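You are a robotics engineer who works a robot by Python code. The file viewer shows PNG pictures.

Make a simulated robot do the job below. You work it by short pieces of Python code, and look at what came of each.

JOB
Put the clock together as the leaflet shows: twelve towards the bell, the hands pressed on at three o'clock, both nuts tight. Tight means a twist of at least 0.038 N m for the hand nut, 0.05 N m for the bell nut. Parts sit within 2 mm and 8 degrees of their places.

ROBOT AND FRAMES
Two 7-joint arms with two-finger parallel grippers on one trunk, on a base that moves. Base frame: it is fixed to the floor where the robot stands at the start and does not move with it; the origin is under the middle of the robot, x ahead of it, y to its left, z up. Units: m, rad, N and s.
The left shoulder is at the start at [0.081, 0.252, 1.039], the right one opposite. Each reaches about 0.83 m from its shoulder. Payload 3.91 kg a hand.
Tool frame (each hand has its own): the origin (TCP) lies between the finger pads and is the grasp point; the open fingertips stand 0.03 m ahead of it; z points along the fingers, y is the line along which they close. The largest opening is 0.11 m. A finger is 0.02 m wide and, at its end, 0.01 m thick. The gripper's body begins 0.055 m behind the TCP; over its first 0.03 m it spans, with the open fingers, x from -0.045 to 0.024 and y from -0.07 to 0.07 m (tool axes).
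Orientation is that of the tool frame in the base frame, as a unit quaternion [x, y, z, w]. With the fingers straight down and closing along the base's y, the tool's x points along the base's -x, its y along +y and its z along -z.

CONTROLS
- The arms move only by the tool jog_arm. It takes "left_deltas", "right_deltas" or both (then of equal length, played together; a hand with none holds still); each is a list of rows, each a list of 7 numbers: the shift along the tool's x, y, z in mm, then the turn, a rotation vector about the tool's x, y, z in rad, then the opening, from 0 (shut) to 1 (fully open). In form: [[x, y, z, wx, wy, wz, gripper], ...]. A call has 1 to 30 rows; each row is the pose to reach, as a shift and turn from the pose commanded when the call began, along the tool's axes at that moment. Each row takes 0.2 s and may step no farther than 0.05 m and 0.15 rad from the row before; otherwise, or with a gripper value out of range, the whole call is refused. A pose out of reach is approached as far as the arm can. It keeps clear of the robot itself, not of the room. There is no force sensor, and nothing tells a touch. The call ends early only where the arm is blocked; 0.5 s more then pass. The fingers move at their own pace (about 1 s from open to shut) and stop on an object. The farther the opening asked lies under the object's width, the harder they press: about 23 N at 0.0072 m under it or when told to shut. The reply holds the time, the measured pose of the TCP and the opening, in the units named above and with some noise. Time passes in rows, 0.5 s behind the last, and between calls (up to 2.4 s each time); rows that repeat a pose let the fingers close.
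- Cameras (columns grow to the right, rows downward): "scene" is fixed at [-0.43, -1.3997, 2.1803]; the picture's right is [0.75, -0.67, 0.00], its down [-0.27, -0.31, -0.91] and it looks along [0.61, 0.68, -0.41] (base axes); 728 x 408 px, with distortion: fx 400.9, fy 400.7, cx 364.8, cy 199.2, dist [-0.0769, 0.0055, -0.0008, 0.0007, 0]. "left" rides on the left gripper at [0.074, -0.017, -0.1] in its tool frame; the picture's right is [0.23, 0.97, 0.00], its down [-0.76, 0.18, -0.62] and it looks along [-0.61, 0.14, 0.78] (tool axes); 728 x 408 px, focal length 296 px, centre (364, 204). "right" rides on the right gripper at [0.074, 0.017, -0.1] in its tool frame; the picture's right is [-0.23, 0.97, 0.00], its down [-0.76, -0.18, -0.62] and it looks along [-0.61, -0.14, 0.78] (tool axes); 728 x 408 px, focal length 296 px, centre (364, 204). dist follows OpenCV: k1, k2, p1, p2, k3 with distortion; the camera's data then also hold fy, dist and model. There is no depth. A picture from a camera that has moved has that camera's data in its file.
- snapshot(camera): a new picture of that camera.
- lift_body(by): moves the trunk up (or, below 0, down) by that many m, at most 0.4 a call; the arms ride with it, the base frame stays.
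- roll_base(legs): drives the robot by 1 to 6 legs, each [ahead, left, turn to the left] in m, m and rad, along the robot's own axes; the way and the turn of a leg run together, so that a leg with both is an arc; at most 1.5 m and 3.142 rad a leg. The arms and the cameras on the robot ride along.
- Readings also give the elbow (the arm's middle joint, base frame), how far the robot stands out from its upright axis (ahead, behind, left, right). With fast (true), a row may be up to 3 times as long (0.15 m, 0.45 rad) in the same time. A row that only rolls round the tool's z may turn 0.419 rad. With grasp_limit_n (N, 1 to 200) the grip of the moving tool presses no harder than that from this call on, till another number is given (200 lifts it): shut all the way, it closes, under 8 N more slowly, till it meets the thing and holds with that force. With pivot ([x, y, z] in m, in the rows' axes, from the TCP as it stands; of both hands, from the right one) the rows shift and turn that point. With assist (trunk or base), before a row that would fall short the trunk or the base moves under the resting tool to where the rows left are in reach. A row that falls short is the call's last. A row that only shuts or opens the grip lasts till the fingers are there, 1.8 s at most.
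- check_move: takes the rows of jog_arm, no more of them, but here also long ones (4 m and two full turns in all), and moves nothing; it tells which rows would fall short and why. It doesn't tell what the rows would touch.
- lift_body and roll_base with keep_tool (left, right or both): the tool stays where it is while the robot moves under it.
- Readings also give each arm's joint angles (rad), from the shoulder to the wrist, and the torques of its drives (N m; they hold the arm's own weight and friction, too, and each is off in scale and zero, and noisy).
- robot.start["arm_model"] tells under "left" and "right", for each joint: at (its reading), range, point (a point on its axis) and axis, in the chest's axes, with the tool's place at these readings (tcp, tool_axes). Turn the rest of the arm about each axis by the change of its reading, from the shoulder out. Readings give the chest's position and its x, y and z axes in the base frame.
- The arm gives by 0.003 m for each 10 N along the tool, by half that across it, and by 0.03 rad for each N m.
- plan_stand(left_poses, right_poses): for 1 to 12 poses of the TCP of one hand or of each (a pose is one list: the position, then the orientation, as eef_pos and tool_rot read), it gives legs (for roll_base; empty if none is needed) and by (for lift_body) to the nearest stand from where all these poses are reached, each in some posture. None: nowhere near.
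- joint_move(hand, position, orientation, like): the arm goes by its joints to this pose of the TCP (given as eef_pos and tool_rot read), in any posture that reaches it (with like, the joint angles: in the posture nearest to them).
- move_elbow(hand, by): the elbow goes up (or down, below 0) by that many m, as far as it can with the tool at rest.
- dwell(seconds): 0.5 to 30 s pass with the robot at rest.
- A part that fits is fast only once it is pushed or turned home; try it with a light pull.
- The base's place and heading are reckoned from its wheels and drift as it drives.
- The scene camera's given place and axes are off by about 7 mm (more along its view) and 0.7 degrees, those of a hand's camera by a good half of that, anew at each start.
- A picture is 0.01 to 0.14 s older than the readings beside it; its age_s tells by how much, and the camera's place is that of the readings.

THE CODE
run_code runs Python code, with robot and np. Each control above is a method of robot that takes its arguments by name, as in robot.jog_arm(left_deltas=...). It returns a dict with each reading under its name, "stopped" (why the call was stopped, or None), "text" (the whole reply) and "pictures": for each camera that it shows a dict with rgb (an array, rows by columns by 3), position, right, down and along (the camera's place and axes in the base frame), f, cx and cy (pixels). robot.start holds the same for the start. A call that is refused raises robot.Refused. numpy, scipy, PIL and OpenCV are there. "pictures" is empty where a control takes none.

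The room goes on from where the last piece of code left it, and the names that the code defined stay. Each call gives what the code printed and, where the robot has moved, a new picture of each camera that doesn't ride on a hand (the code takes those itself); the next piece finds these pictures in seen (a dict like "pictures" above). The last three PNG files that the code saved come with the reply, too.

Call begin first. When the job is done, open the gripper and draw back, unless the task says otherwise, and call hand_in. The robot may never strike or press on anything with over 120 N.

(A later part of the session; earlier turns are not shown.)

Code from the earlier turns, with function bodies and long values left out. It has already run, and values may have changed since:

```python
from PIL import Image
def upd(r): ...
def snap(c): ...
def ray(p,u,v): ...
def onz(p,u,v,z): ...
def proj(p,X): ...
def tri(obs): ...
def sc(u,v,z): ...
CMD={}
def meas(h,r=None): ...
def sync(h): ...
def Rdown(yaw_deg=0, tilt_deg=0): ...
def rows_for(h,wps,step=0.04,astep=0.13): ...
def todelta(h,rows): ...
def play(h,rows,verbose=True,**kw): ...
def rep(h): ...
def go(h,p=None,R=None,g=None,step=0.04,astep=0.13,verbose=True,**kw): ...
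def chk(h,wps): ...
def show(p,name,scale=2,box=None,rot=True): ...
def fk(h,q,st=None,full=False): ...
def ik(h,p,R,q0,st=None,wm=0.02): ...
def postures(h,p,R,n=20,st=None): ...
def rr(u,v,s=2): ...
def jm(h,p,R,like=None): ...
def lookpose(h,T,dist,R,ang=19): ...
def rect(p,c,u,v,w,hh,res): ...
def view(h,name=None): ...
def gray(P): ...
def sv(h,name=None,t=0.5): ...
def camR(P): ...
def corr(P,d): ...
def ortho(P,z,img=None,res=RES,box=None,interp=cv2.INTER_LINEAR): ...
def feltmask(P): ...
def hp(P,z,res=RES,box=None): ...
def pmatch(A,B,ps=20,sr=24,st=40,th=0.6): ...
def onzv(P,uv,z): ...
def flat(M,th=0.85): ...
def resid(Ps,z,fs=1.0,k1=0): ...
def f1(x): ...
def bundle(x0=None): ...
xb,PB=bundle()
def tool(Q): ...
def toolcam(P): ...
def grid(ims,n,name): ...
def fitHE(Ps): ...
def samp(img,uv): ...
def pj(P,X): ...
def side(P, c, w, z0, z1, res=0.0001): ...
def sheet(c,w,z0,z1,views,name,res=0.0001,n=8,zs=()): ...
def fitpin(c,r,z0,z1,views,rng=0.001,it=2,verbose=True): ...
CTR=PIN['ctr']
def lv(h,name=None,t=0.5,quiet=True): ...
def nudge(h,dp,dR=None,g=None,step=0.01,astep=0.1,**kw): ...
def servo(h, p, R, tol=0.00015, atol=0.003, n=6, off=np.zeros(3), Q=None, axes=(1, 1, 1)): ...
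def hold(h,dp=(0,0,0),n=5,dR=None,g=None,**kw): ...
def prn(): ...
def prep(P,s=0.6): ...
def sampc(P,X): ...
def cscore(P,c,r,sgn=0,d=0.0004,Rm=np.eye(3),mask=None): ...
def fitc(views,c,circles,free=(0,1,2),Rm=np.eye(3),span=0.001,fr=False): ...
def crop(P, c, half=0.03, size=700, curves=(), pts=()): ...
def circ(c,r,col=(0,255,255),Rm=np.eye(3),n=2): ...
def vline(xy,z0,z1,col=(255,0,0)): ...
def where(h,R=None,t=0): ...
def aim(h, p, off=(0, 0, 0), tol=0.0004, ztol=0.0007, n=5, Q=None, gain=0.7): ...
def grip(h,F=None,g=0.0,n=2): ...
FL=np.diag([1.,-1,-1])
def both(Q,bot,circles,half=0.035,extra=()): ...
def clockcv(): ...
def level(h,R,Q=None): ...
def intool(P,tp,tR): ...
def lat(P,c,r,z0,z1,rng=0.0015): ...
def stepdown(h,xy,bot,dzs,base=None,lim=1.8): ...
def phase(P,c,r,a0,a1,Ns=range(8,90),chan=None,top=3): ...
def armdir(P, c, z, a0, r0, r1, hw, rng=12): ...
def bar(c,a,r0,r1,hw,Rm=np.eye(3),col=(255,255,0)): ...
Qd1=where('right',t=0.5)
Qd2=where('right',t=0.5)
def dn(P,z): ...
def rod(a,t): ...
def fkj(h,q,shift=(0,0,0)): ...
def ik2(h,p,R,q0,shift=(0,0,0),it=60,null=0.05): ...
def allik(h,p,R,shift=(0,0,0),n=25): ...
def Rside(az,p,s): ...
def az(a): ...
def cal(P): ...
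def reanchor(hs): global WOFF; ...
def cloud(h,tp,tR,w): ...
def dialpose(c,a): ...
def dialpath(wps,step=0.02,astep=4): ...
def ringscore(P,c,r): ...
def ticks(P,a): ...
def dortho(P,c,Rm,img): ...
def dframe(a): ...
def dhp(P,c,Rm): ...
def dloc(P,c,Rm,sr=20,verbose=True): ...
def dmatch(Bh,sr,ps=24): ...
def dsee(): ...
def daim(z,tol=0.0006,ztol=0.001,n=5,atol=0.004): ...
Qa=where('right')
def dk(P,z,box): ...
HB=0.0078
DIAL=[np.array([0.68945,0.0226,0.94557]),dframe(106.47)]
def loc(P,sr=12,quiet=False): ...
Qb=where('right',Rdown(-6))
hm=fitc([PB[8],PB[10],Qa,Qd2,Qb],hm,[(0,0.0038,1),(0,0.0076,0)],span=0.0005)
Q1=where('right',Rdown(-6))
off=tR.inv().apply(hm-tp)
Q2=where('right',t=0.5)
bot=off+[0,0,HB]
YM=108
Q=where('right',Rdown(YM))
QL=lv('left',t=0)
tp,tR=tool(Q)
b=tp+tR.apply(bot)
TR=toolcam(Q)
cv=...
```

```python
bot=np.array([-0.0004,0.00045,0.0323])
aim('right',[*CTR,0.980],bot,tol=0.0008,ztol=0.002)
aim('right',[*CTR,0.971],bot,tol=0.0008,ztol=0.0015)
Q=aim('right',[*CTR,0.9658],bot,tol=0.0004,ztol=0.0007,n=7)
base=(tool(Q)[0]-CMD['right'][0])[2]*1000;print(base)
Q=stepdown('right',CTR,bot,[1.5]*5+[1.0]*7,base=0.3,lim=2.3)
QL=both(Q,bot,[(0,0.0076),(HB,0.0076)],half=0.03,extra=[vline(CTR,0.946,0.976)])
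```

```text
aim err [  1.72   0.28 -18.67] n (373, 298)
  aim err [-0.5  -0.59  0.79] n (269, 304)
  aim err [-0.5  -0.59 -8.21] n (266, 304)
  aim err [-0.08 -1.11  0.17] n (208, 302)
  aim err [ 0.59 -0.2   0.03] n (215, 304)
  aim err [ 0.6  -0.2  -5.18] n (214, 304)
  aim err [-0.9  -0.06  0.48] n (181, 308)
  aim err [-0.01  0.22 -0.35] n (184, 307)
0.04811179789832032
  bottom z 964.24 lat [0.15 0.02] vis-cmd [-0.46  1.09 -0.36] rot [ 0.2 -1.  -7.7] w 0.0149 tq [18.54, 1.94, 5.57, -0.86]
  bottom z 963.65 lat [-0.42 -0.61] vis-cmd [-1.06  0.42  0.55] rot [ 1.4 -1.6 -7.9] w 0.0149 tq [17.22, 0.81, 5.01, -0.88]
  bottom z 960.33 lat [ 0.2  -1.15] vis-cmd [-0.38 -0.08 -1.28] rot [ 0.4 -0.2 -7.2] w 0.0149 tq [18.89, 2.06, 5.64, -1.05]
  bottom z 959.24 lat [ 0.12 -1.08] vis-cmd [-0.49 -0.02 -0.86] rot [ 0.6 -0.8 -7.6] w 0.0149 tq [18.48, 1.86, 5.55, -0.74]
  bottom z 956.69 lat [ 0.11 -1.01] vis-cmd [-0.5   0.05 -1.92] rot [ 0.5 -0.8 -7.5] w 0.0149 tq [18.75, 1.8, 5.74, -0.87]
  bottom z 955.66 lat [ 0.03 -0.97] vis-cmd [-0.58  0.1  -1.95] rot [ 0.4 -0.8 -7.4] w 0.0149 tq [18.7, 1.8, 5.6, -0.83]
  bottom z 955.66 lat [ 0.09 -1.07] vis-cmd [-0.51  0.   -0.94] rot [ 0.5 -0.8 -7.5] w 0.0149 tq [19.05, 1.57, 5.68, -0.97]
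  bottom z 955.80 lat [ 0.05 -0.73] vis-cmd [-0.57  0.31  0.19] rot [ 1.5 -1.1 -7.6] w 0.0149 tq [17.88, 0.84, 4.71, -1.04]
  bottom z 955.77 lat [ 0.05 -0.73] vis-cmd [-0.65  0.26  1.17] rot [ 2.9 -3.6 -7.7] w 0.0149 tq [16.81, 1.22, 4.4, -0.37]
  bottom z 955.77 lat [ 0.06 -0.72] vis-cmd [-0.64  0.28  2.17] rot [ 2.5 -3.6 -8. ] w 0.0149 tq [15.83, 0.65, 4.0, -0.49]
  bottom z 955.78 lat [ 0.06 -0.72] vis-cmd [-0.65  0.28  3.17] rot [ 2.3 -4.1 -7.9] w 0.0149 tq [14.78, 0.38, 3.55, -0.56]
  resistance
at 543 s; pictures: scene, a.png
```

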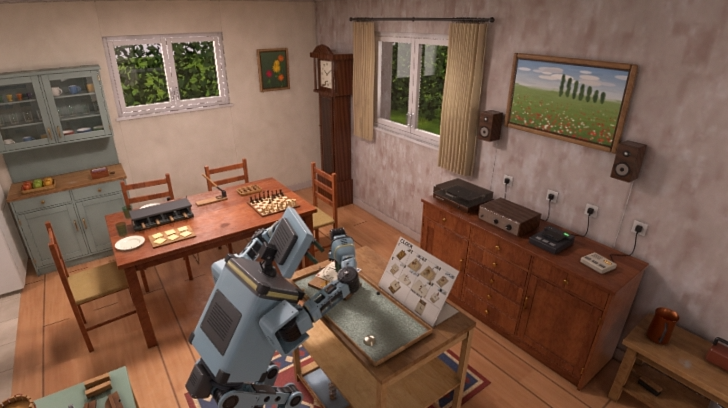

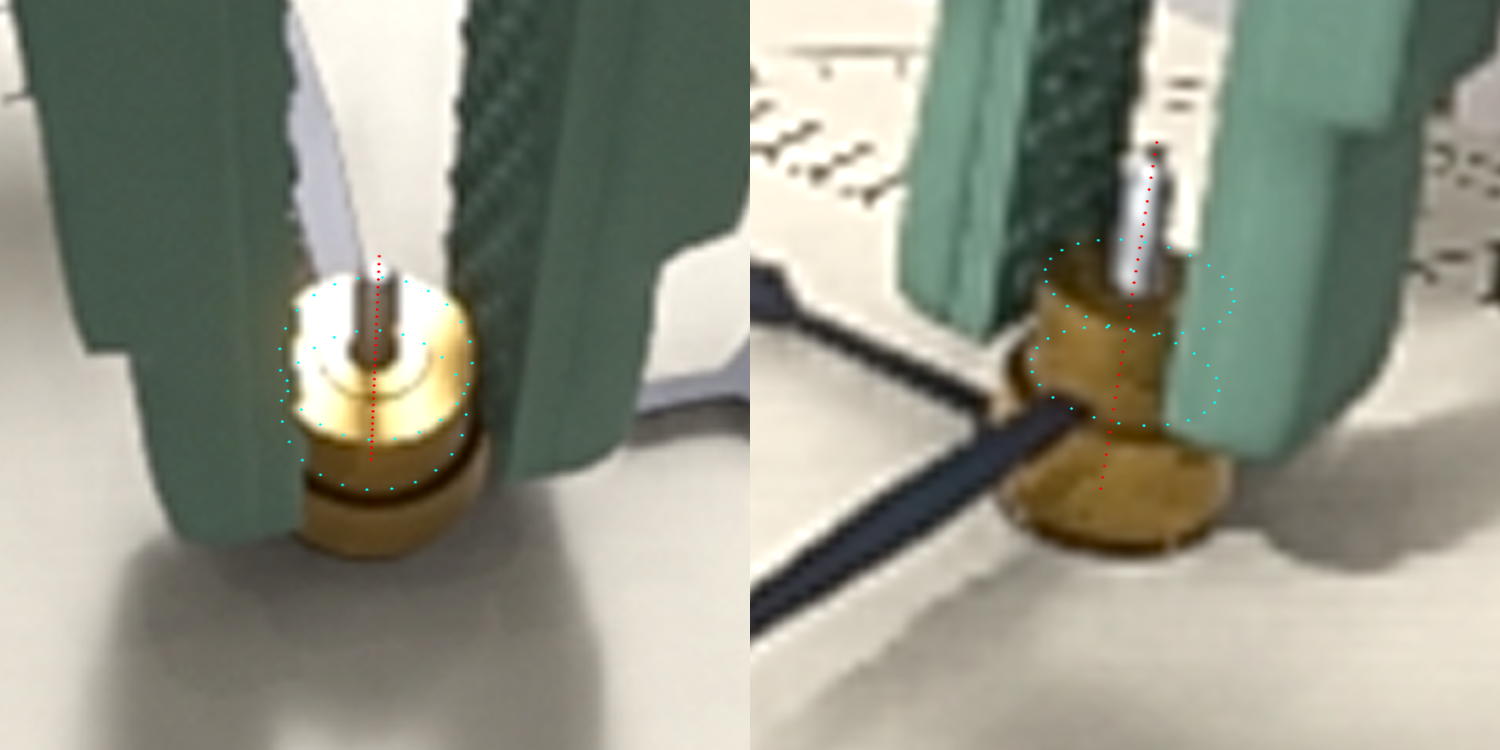

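```python
Q=stepdown('right',CTR,bot,[-2.5,-2,-1,-1,-0.7])
tp,tR=tool(Q);b=tp+tR.apply(bot)
if b[2]<0.9566:
    hold('right',[0,0,-0.002],n=2)
    grip('right',g=0.25)
    nudge('right',[0,0,0.03],step=0.01);nudge('right',[0,0,0.03],step=0.02)
    go('right',g=0.8,verbose=False)
    Q=where('right',t=0.5);QL=lv('left',t=0)
    print('hour',armdir(Q,CTR,0.948,16.5,0.012,0.03,0.0013),'minute',armdir(Q,CTR,0.9566,106.5,0.012,0.04,0.0019),armdir(QL,CTR,0.9566,106.5,0.012,0.04,0.0019))
    dloc(QL,*DIAL)
    grid([dortho(Q,DIAL[0]+[0,0,0.006],DIAL[1],Q['rgb'])[0],crop(QL,np.r_[CTR,0.958],0.03,620,[vline(CTR,0.946,0.976)])],2,'a')
```

```text
bottom z 955.77 lat [ 0.07 -0.72] vis-cmd [-0.58  0.31  0.66] rot [ 1.5 -2.1 -7.8] w 0.0149 tq [16.78, 0.99, 4.6, -0.5]
  bottom z 956.18 lat [ 0.06 -0.43] vis-cmd [-0.59  0.61 -0.92] rot [ 1.4 -2.  -7.4] w 0.0149 tq [18.26, 1.29, 5.01, -0.91]
  bottom z 956.41 lat [ 0.05 -0.26] vis-cmd [-0.59  0.79 -1.7 ] rot [ 1.1 -1.9 -7.6] w 0.0149 tq [20.34, 1.23, 6.36, -1.46]
  bottom z 956.43 lat [ 0.04 -0.28] vis-cmd [-0.59  0.77 -2.68] rot [ 1.1 -1.3 -7.3] w 0.0149 tq [21.17, 2.34, 6.91, -1.1]
  bottom z 958.71 lat [-0.51 -1.12] vis-cmd [-1.13 -0.05 -1.1 ] rot [ 0.4 -1.1 -7.7] w 0.0149 tq [18.9, 0.88, 5.59, -1.19]
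at 545 s; pictures: scene
```

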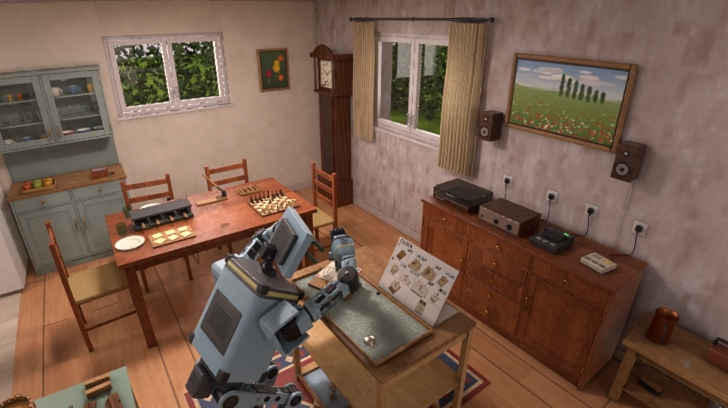

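```python
QL=both(Q,bot,[(0,0.0076),(HB,0.0076)],half=0.03,extra=[vline(CTR,0.946,0.976),circ([*CTR,0.955],0.00975,(255,0,0))])
dloc(QL,*DIAL)
```

```text
dial n 412 res px 0.038 c [689.44  22.61 945.67] az 106.47 normal [-0.1  0.1]
at 545 s; pictures: a.png
```

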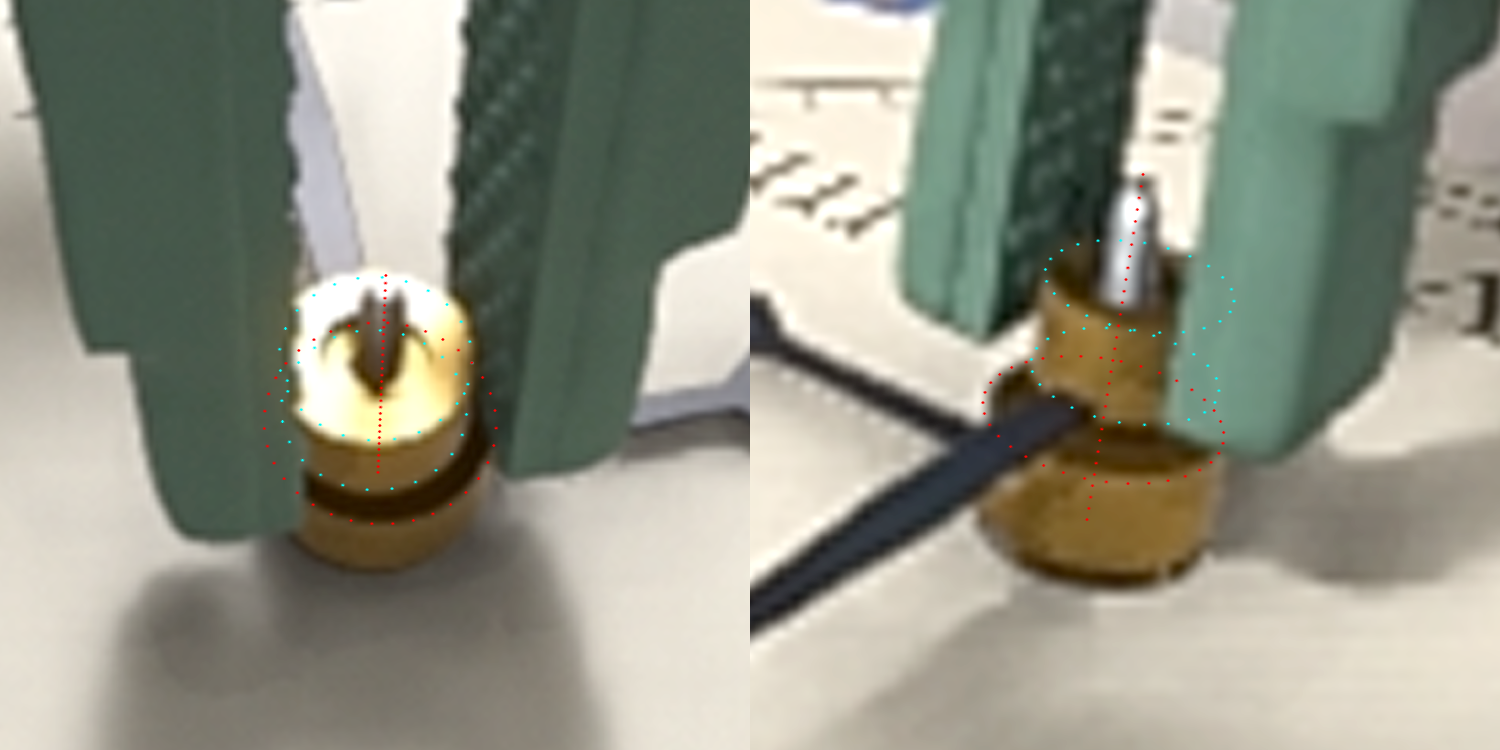

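```python
hold('right',[0.0003,0.0007,0],n=2)
Q=stepdown('right',CTR,bot,[1.2,1.2,1,1,1,1,1,1],base=-0.8,lim=3.2)
print('ease off')
vc=(tool(Q)[0]-CMD['right'][0])[2]*1000
Q=stepdown('right',CTR,bot,[-(vc-0.5),-1.2,-0.8,-0.5])
QL=both(Q,bot,[(0,0.0076),(HB,0.0076)],half=0.03,extra=[vline(CTR,0.946,0.976),circ([*CTR,0.955],0.00975,(255,0,0))])
```

```text
bottom z 957.63 lat [ 0.05 -0.37] vis-cmd [-0.86  0.01 -0.98] rot [ 0.1 -0.8 -7.5] w 0.0149 tq [18.7, 1.81, 5.72, -1.0]
  bottom z 956.47 lat [ 0.01 -0.36] vis-cmd [-0.9   0.01 -0.93] rot [ 0.3 -0.7 -7.6] w 0.0149 tq [18.84, 1.71, 5.65, -1.0]
  bottom z 955.43 lat [-0.08 -0.32] vis-cmd [-0.99  0.05 -0.98] rot [ 0.3 -0.8 -7.5] w 0.0149 tq [18.69, 1.8, 5.65, -0.86]
  bottom z 955.41 lat [-0.04 -0.34] vis-cmd [-0.99  0.01  0.01] rot [ 0.9 -2.3 -7.8] w 0.0149 tq [17.62, 1.24, 5.21, -0.66]
  bottom z 955.40 lat [-0.05 -0.35] vis-cmd [-1.02 -0.01  1.  ] rot [ 1.3 -2.8 -7.8] w 0.0149 tq [16.53, 1.14, 4.48, -0.55]
  bottom z 955.40 lat [-0.05 -0.34] vis-cmd [-1.01 -0.    2.  ] rot [ 1.3 -2.5 -7.8] w 0.0149 tq [16.78, 0.89, 4.45, -0.61]
  bottom z 955.40 lat [-0.05 -0.35] vis-cmd [-1.04 -0.02  3.  ] rot [ 1.8 -3.3 -7.8] w 0.0149 tq [15.77, 0.63, 3.9, -0.62]
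  resistance
ease off
  bottom z 955.40 lat [-0.04 -0.34] vis-cmd [-0.97  0.02  0.5 ] rot [ 0.9 -1.3 -7.8] w 0.0149 tq [17.39, 0.86, 4.99, -0.62]
  bottom z 955.42 lat [-0.06 -0.36] vis-cmd [-0.96  0.01 -0.68] rot [ 0.3 -0.6 -7.6] w 0.0149 tq [18.54, 1.05, 5.55, -0.88]
  bottom z 956.39 lat [-0.1  -0.44] vis-cmd [-1.   -0.07 -0.5 ] rot [ 0.4 -0.5 -7.6] w 0.0149 tq [19.27, 0.85, 5.72, -1.04]
  bottom z 956.46 lat [-0.08 -0.35] vis-cmd [-0.99  0.02 -0.94] rot [ 0.3 -0.9 -7.6] w 0.0149 tq [18.96, 1.29, 5.68, -0.96]
at 551 s; pictures: scene, a.png
```

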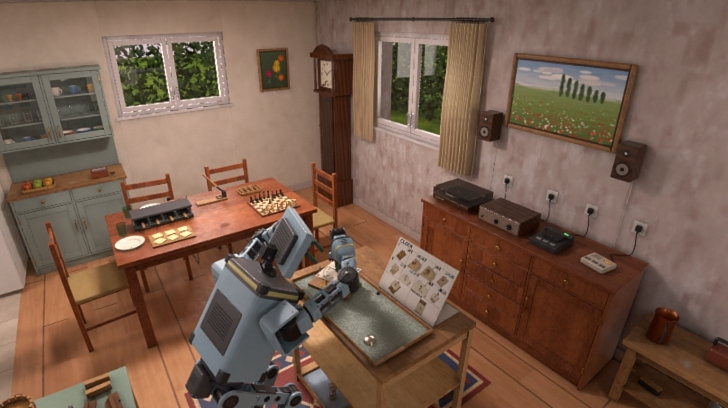

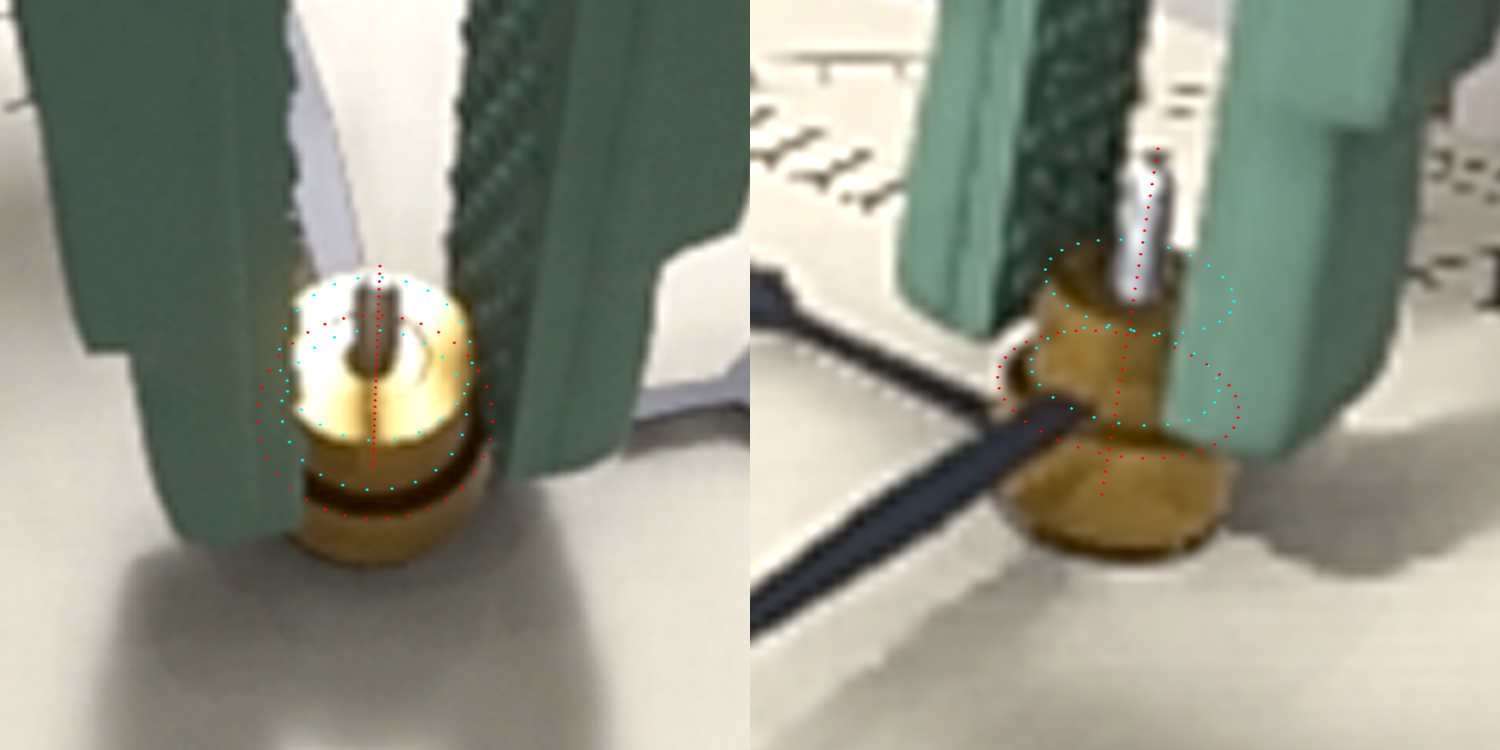

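```python
import inspect
Q=stepdown('right',CTR,bot,[0,0])
for k in range(3):
    Q=stepdown('right',CTR,bot,[-0.5])
    tp,tR=tool(Q);vc=(tp-CMD['right'][0])*1000
    if vc[2]<-2.0: break
both(Q,bot,[(0,0.0075),(HB,0.0075)])
```

```text
bottom z 956.42 lat [-0.09 -0.33] vis-cmd [-1.    0.04 -0.98] rot [ 0.2 -0.9 -7.5] w 0.0149 tq [18.86, 1.37, 5.76, -1.02]
  bottom z 956.41 lat [-0.07 -0.36] vis-cmd [-0.98  0.02 -0.99] rot [ 0.3 -0.8 -7.6] w 0.0149 tq [19.01, 1.45, 5.73, -0.88]
  bottom z 956.40 lat [-0.06 -0.38] vis-cmd [-0.97 -0.   -1.5 ] rot [ 0.3 -0.8 -7.6] w 0.0149 tq [19.02, 1.42, 5.72, -1.01]
  bottom z 957.47 lat [-0.04 -0.47] vis-cmd [-0.94 -0.1  -0.93] rot [ 0.6 -0.7 -7.7] w 0.0149 tq [19.15, 0.88, 5.71, -1.09]
  bottom z 957.42 lat [-0.05 -0.39] vis-cmd [-0.96 -0.02 -1.48] rot [ 0.5 -0.9 -7.6] w 0.0149 tq [18.8, 0.99, 5.65, -0.95]
at 554 s; pictures: scene, a.png
```

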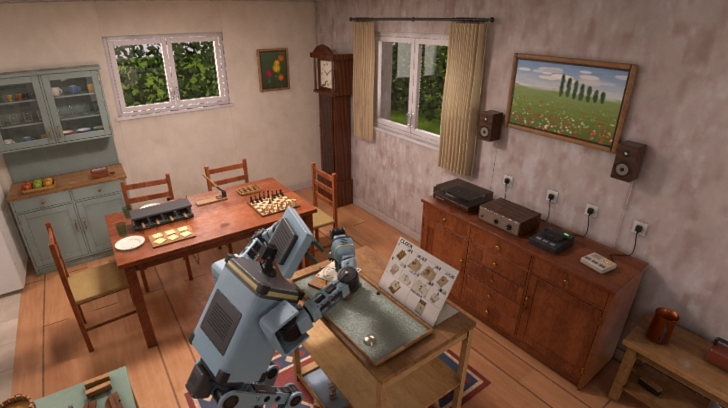

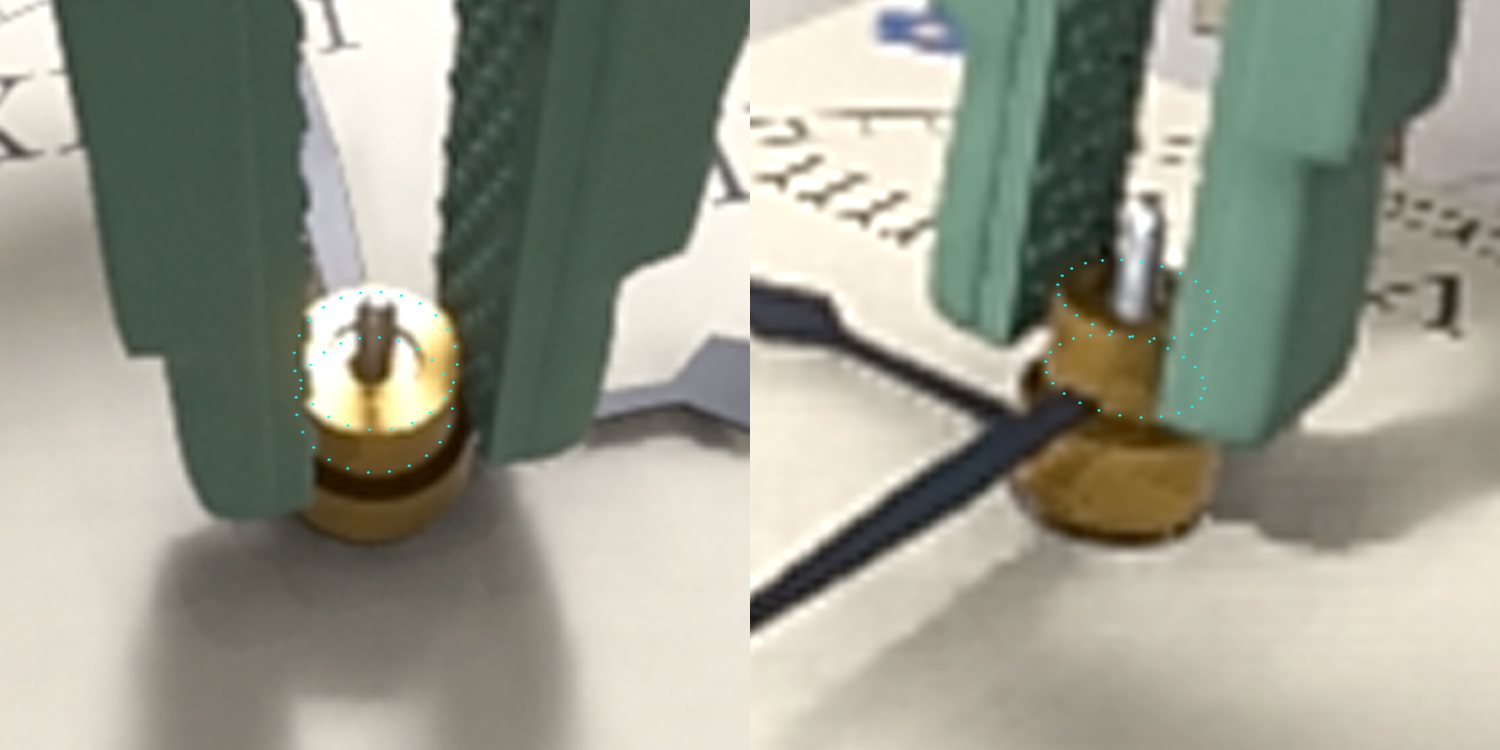

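```python
Q=stepdown('right',CTR,bot,[-1,-1.5,-2,-2,-2,-3,-4,-4,-4])
both(Q,bot,[(0,0.0075),(HB,0.0075)])
```

```text
bottom z 958.46 lat [-0.07 -0.4 ] vis-cmd [-0.98 -0.03 -1.44] rot [ 0.5 -0.8 -7.6] w 0.0149 tq [19.14, 0.88, 5.69, -1.11]
  bottom z 960.62 lat [-0.05 -0.4 ] vis-cmd [-0.96 -0.04 -0.78] rot [ 0.6 -1.  -7.5] w 0.0149 tq [19.12, 0.83, 5.76, -1.13]
  bottom z 962.28 lat [0.43 0.11] vis-cmd [-0.5   0.48 -1.12] rot [ 0.6 -1.3 -7.1] w 0.0149 tq [18.22, 1.97, 5.67, -0.99]
  bottom z 964.30 lat [ 0.23 -0.11] vis-cmd [-0.68  0.26 -1.1 ] rot [ 0.3 -0.8 -7.6] w 0.0149 tq [19.14, 1.05, 5.58, -1.36]
  bottom z 966.41 lat [ 1.02 -0.8 ] vis-cmd [ 0.12 -0.43 -0.99] rot [ 0.6 -0.5 -7.7] w 0.0149 tq [19.11, 1.1, 5.67, -1.28]
  bottom z 968.89 lat [ 0.72 -1.21] vis-cmd [-0.18 -0.85 -1.51] rot [ 0.7 -0.7 -7.8] w 0.0149 tq [19.18, 1.05, 5.76, -1.42]
  bottom z 973.04 lat [ 0.04 -0.32] vis-cmd [-0.88  0.03 -1.36] rot [ 0.9 -1.2 -7.5] w 0.0149 tq [18.94, 1.08, 5.41, -1.27]
  bottom z 977.04 lat [ 0.74 -0.97] vis-cmd [-0.17 -0.61 -1.36] rot [ 0.8 -0.7 -7.7] w 0.0149 tq [18.92, 1.13, 5.48, -1.21]
  bottom z 981.18 lat [-0.17 -0.23] vis-cmd [-1.09  0.14 -1.22] rot [ 0.4 -1.1 -6.8] w 0.0149 tq [18.88, 1.27, 5.3, -1.49]
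at 559 s; pictures: scene, a.png
```

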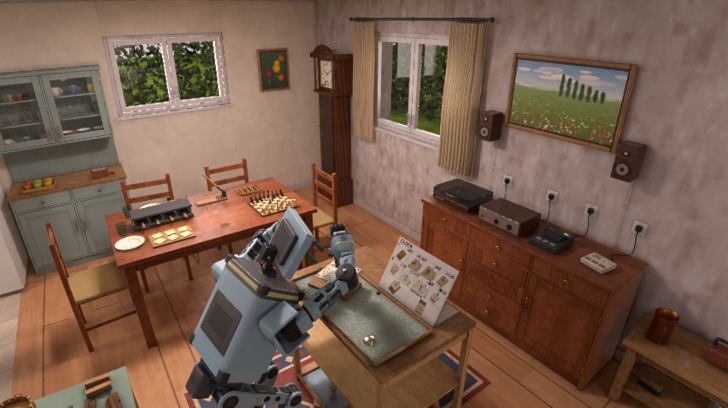

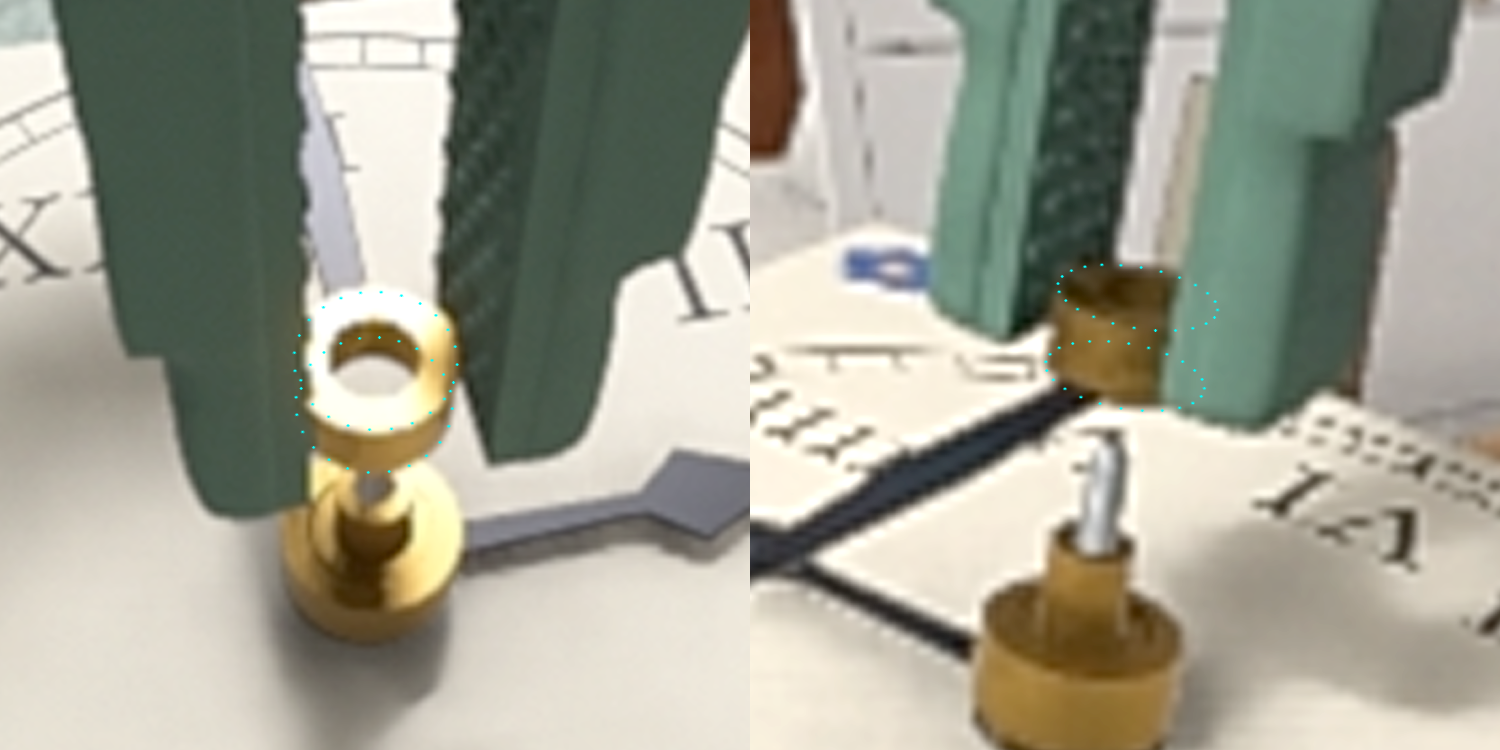

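```python
h='right'
Q=aim(h,[CTR[0],CTR[1],0.9785],bot)
Q=stepdown(h,CTR,bot,[4,4])
Q=aim(h,[CTR[0],CTR[1],0.9662],bot,tol=0.0003,n=6)
both(Q,bot,[(0,0.0075),(HB,0.0075)])
```

```text
aim err [ 0.18  0.22 -2.68] n (281, 305)
  aim err [ 0.12  0.19 -0.51] n (271, 306)
  bottom z 974.75 lat [ 0.08 -0.24] vis-cmd [-1.   -0.11 -0.97] rot [ 0.8 -0.6 -7.7] w 0.0149 tq [18.83, 2.01, 5.57, -0.99]
  bottom z 970.67 lat [ 0.42 -0.75] vis-cmd [-0.68 -0.61 -1.05] rot [ 0.6 -1.1 -7.6] w 0.0149 tq [18.44, 1.17, 5.62, -0.96]
  aim err [-0.41  0.74 -4.47] n (204, 308)
  aim err [0.23 0.24 0.13] n (186, 308)
  aim err [-0.5  -0.56  0.17] n (181, 304)
  aim err [ 0.17  0.24 -0.72] n (189, 308)
  aim err [0.28 0.35 0.24] n (189, 309)
  aim err [0.29 0.37 0.25] n (187, 309)
  aim err [-0.43 -1.05  0.18] n (182, 305)
at 564 s; pictures: scene, a.png
```

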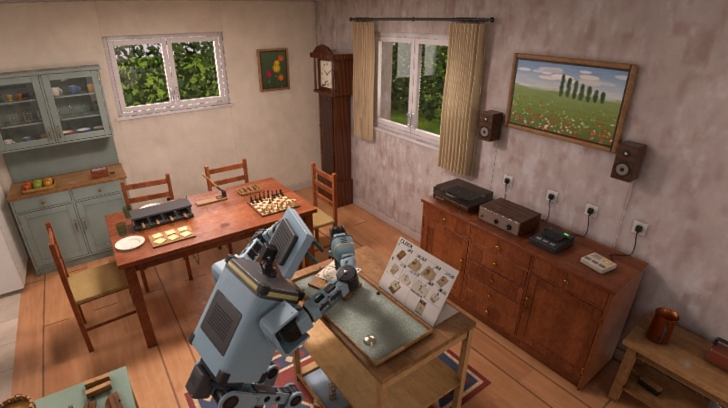

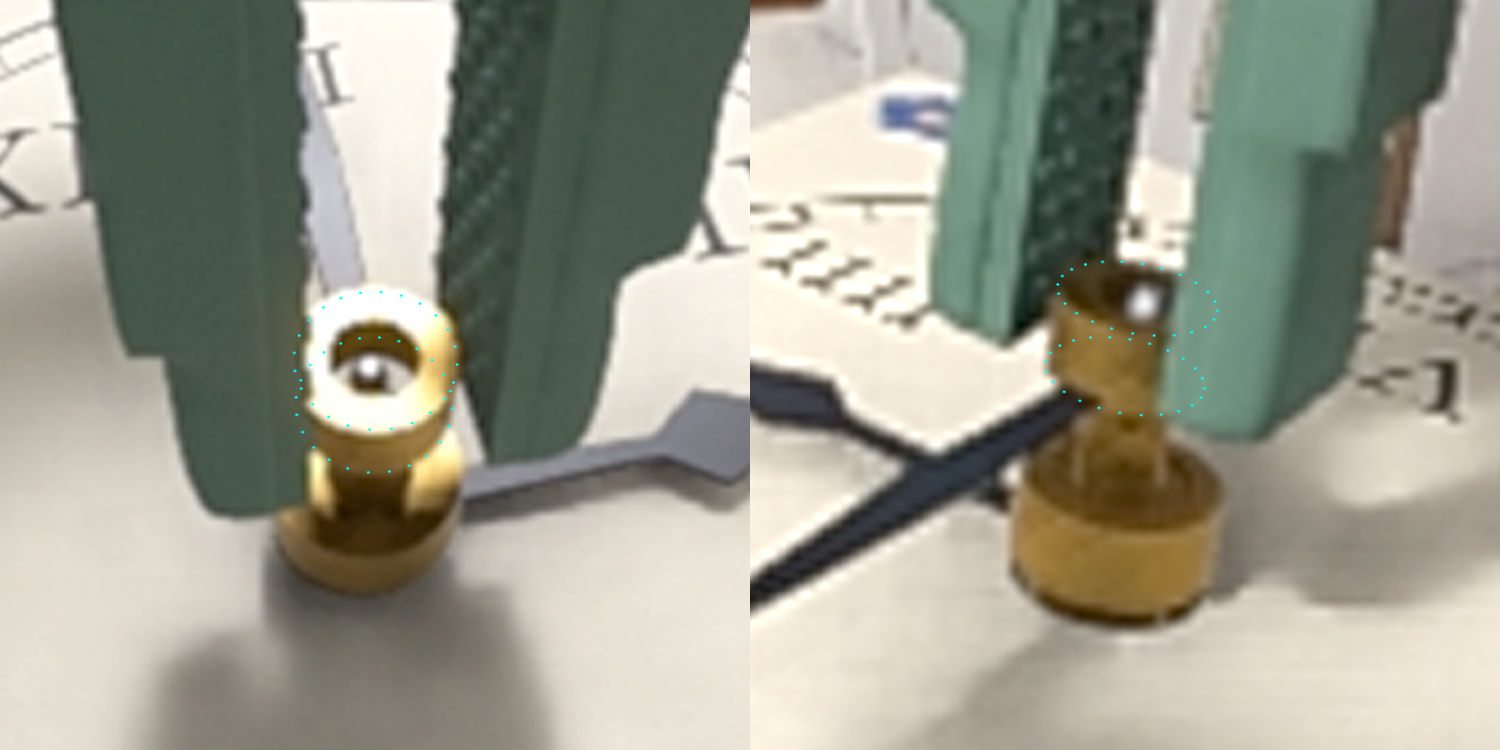

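```python
Q=aim(h,[CTR[0],CTR[1],0.9660],bot,tol=0.0005,n=5,gain=0.45)
Q=stepdown(h,CTR,bot,[1.5,1.5,1.5,1.5,1.5,1.5,1.0,1.0,1.0,1.0,1.0],base=-1.0,lim=2.0)
both(Q,bot,[(0,0.0075),(HB,0.0075)])
```

```text
aim err [-0.44 -1.05 -0.02] n (182, 305)
  aim err [ 0.27 -0.3   0.16] n (183, 306)
  bottom z 964.81 lat [-0.39  0.37] vis-cmd [-1.19 -0.2  -0.98] rot [ 0.3 -0.6 -7.4] w 0.0149 tq [18.6, 1.95, 5.52, -0.86]
  bottom z 963.80 lat [-0.25  0.25] vis-cmd [-1.07 -0.32 -0.49] rot [ 0.4 -1.  -7.8] w 0.0149 tq [18.63, 1.71, 5.43, -0.97]
  bottom z 961.50 lat [-0.17  0.18] vis-cmd [-0.98 -0.38 -1.29] rot [-0.1 -0.8 -7.6] w 0.0149 tq [18.54, 1.93, 5.58, -0.86]
  bottom z 960.23 lat [-0.11  0.17] vis-cmd [-0.92 -0.4  -1.05] rot [ 0.3 -0.8 -7.6] w 0.0149 tq [18.7, 1.89, 5.6, -0.85]
  bottom z 959.27 lat [-0.53  0.44] vis-cmd [-1.37 -0.11 -0.51] rot [-0.1 -1.8 -8.3] w 0.0149 tq [18.34, 1.29, 5.6, -0.75]
  bottom z 957.97 lat [0.   0.78] vis-cmd [-0.8   0.21 -0.32] rot [ 0.3 -0.6 -7.6] w 0.0149 tq [18.49, 0.7, 5.5, -1.23]
  bottom z 956.58 lat [0.01 0.77] vis-cmd [-0.8   0.21 -0.71] rot [ 0.1 -0.9 -7.5] w 0.0149 tq [18.47, 1.7, 5.69, -0.73]
  bottom z 955.42 lat [-0.01  0.75] vis-cmd [-0.83  0.18 -0.87] rot [ 0.5 -0.9 -7.5] w 0.0149 tq [18.61, 1.72, 5.65, -0.8]
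  bottom z 955.51 lat [0.11 0.68] vis-cmd [-0.7   0.12  0.22] rot [ 0.1 -0.8 -7.9] w 0.0149 tq [17.55, 0.35, 5.09, -1.11]
  bottom z 955.55 lat [0.1  0.63] vis-cmd [-0.76  0.04  1.26] rot [ 0.9 -2.3 -7.7] w 0.0149 tq [16.77, 0.53, 4.7, -1.01]
  resistance
at 570 s; pictures: scene, a.png
```

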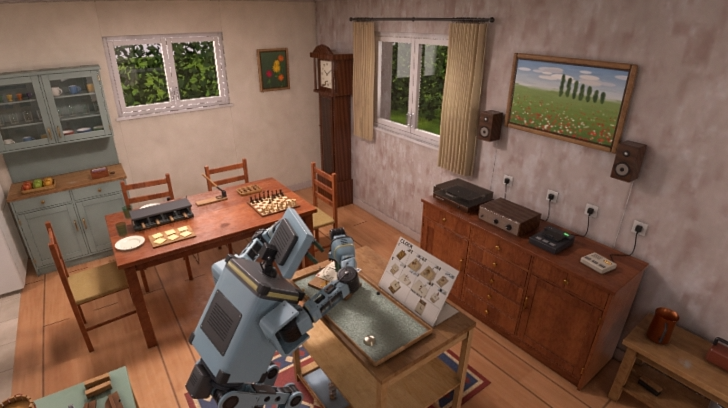

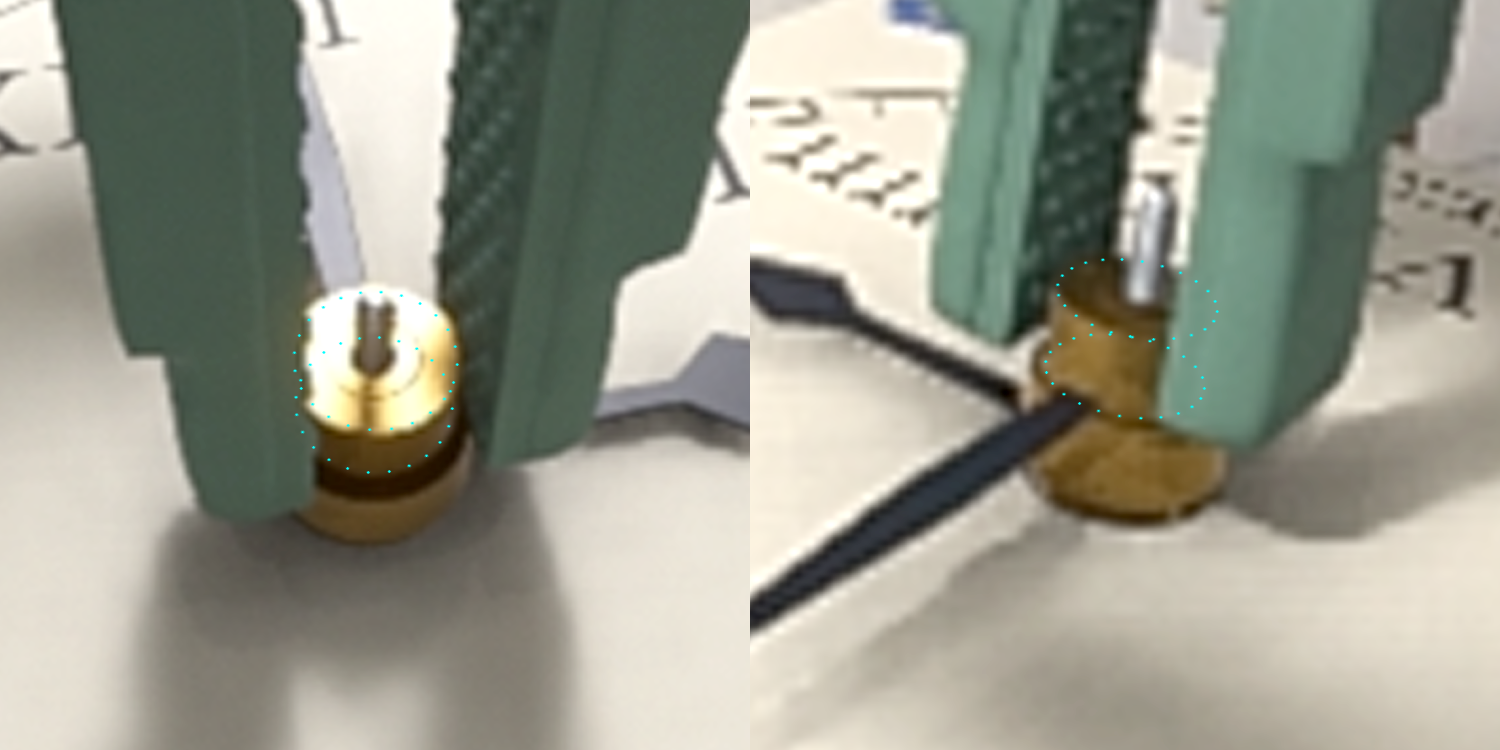

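```python
Q=stepdown(h,CTR,bot,[0,1.0,0,1.0,0,0],base=-1.0,lim=5)
both(Q,bot,[(0,0.0075),(HB,0.0075)])
```

```text
bottom z 955.56 lat [0.09 0.62] vis-cmd [-0.75  0.03  1.27] rot [ 1.1 -1.8 -7.8] w 0.0149 tq [16.93, 0.5, 4.62, -0.79]
  bottom z 955.55 lat [0.09 0.62] vis-cmd [-0.74  0.    2.26] rot [ 2.  -1.7 -7. ] w 0.0149 tq [15.97, 1.65, 3.95, -1.07]
  bottom z 955.55 lat [0.09 0.63] vis-cmd [-0.73 -0.01  2.26] rot [ 2.4 -1.4 -7. ] w 0.0149 tq [16.15, 1.65, 3.71, -0.93]
  bottom z 955.53 lat [0.1  0.62] vis-cmd [-0.81 -0.02  3.24] rot [ 2.4 -3.7 -7.8] w 0.0149 tq [15.3, 0.66, 3.4, -0.3]
  bottom z 955.52 lat [0.1  0.62] vis-cmd [-0.81 -0.01  3.24] rot [ 2.2 -3.8 -7.9] w 0.0149 tq [15.18, 0.67, 3.5, -0.16]
  bottom z 955.53 lat [0.1  0.63] vis-cmd [-0.81 -0.01  3.24] rot [ 2.3 -3.8 -7.9] w 0.0149 tq [15.16, 0.6, 3.52, -0.23]
at 573 s; pictures: scene, a.png
```

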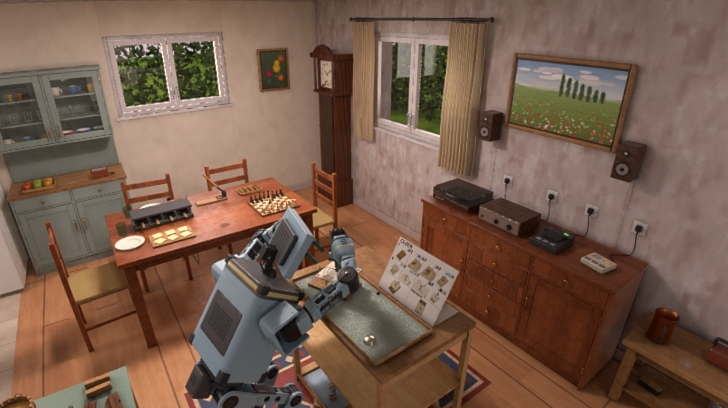

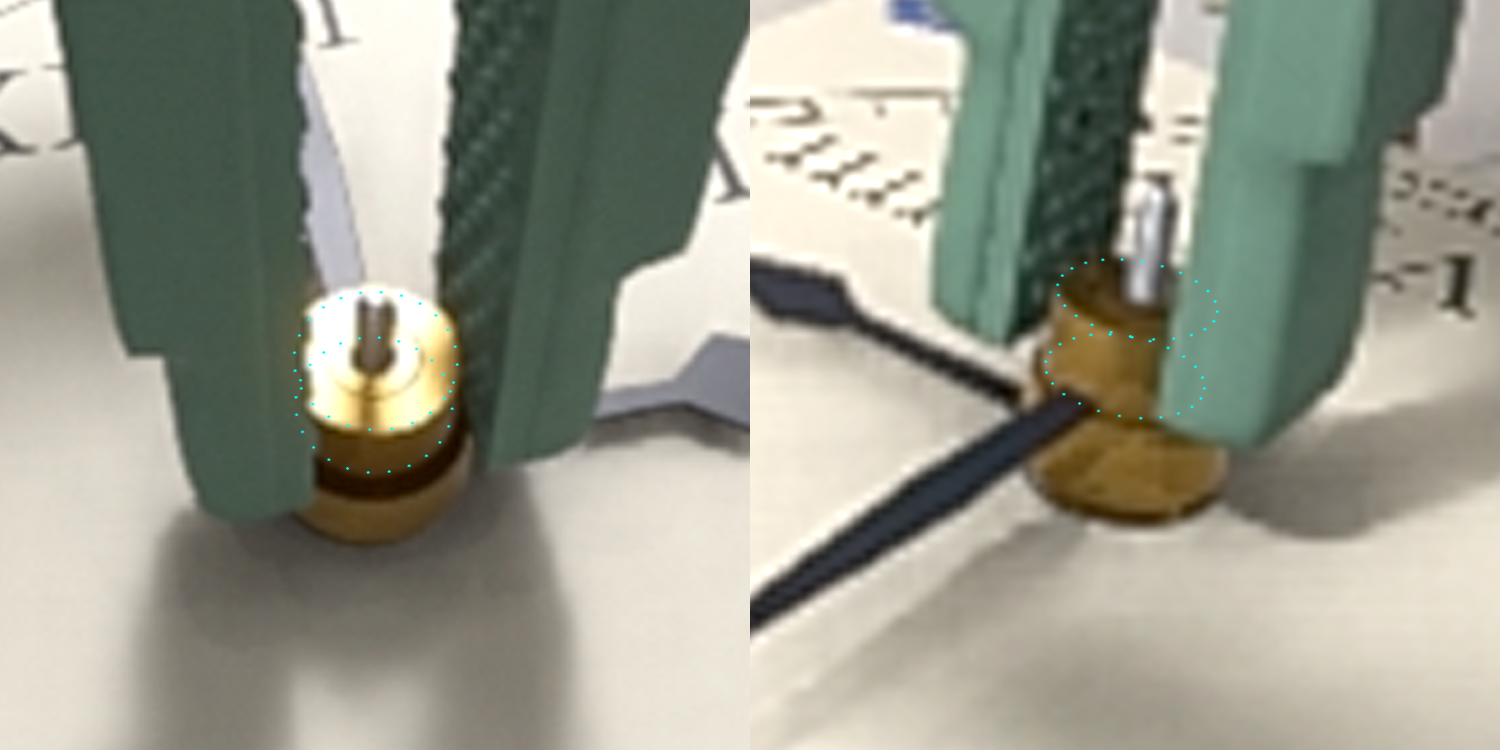

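```python
Q=stepdown(h,CTR,bot,[-1,-1,-1,-1,-0.5])
for k in range(3):
    tp,tR=tool(Q);vc=(tp-CMD['right'][0])*1000
    if vc[2]<-1.9: break
    Q=stepdown('right',CTR,bot,[-0.5])
both(Q,bot,[(0,0.0075),(HB,0.0075)])
```

```text
bottom z 955.53 lat [0.1  0.62] vis-cmd [-0.81 -0.01  2.24] rot [ 2.2 -4.  -7.9] w 0.0149 tq [16.46, 0.21, 4.33, -0.83]
  bottom z 955.68 lat [0.1  0.46] vis-cmd [-0.73 -0.16  1.4 ] rot [ 2.  -1.4 -7. ] w 0.0149 tq [16.67, 1.8, 4.39, -0.77]
  bottom z 955.71 lat [0.1  0.43] vis-cmd [-0.69 -0.12  0.42] rot [-0.2 -0.1 -7.4] w 0.0149 tq [17.79, 1.05, 5.03, -1.02]
  bottom z 955.74 lat [0.1  0.39] vis-cmd [-0.7  -0.14 -0.55] rot [-0.7 -0.4 -7.3] w 0.0149 tq [17.85, 0.86, 5.16, -1.11]
  bottom z 956.02 lat [0.08 0.09] vis-cmd [-0.7  -0.43 -0.77] rot [-1.1  0.1 -7.4] w 0.0149 tq [18.36, 0.61, 5.66, -1.13]
  bottom z 956.15 lat [ 0.07 -0.04] vis-cmd [-0.7  -0.55 -1.14] rot [-1.7  0.3 -7.4] w 0.0149 tq [18.53, 0.48, 5.65, -1.03]
  bottom z 956.21 lat [ 0.07 -0.1 ] vis-cmd [-0.7  -0.6  -1.58] rot [-1.8  0.3 -7.2] w 0.0149 tq [18.55, 1.23, 5.83, -0.97]
  bottom z 956.37 lat [ 0.06 -0.27] vis-cmd [-0.7  -0.77 -1.92] rot [-1.7  0.5 -7.2] w 0.0149 tq [18.56, 0.62, 5.64, -1.23]
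at 577 s; pictures: scene, a.png
```

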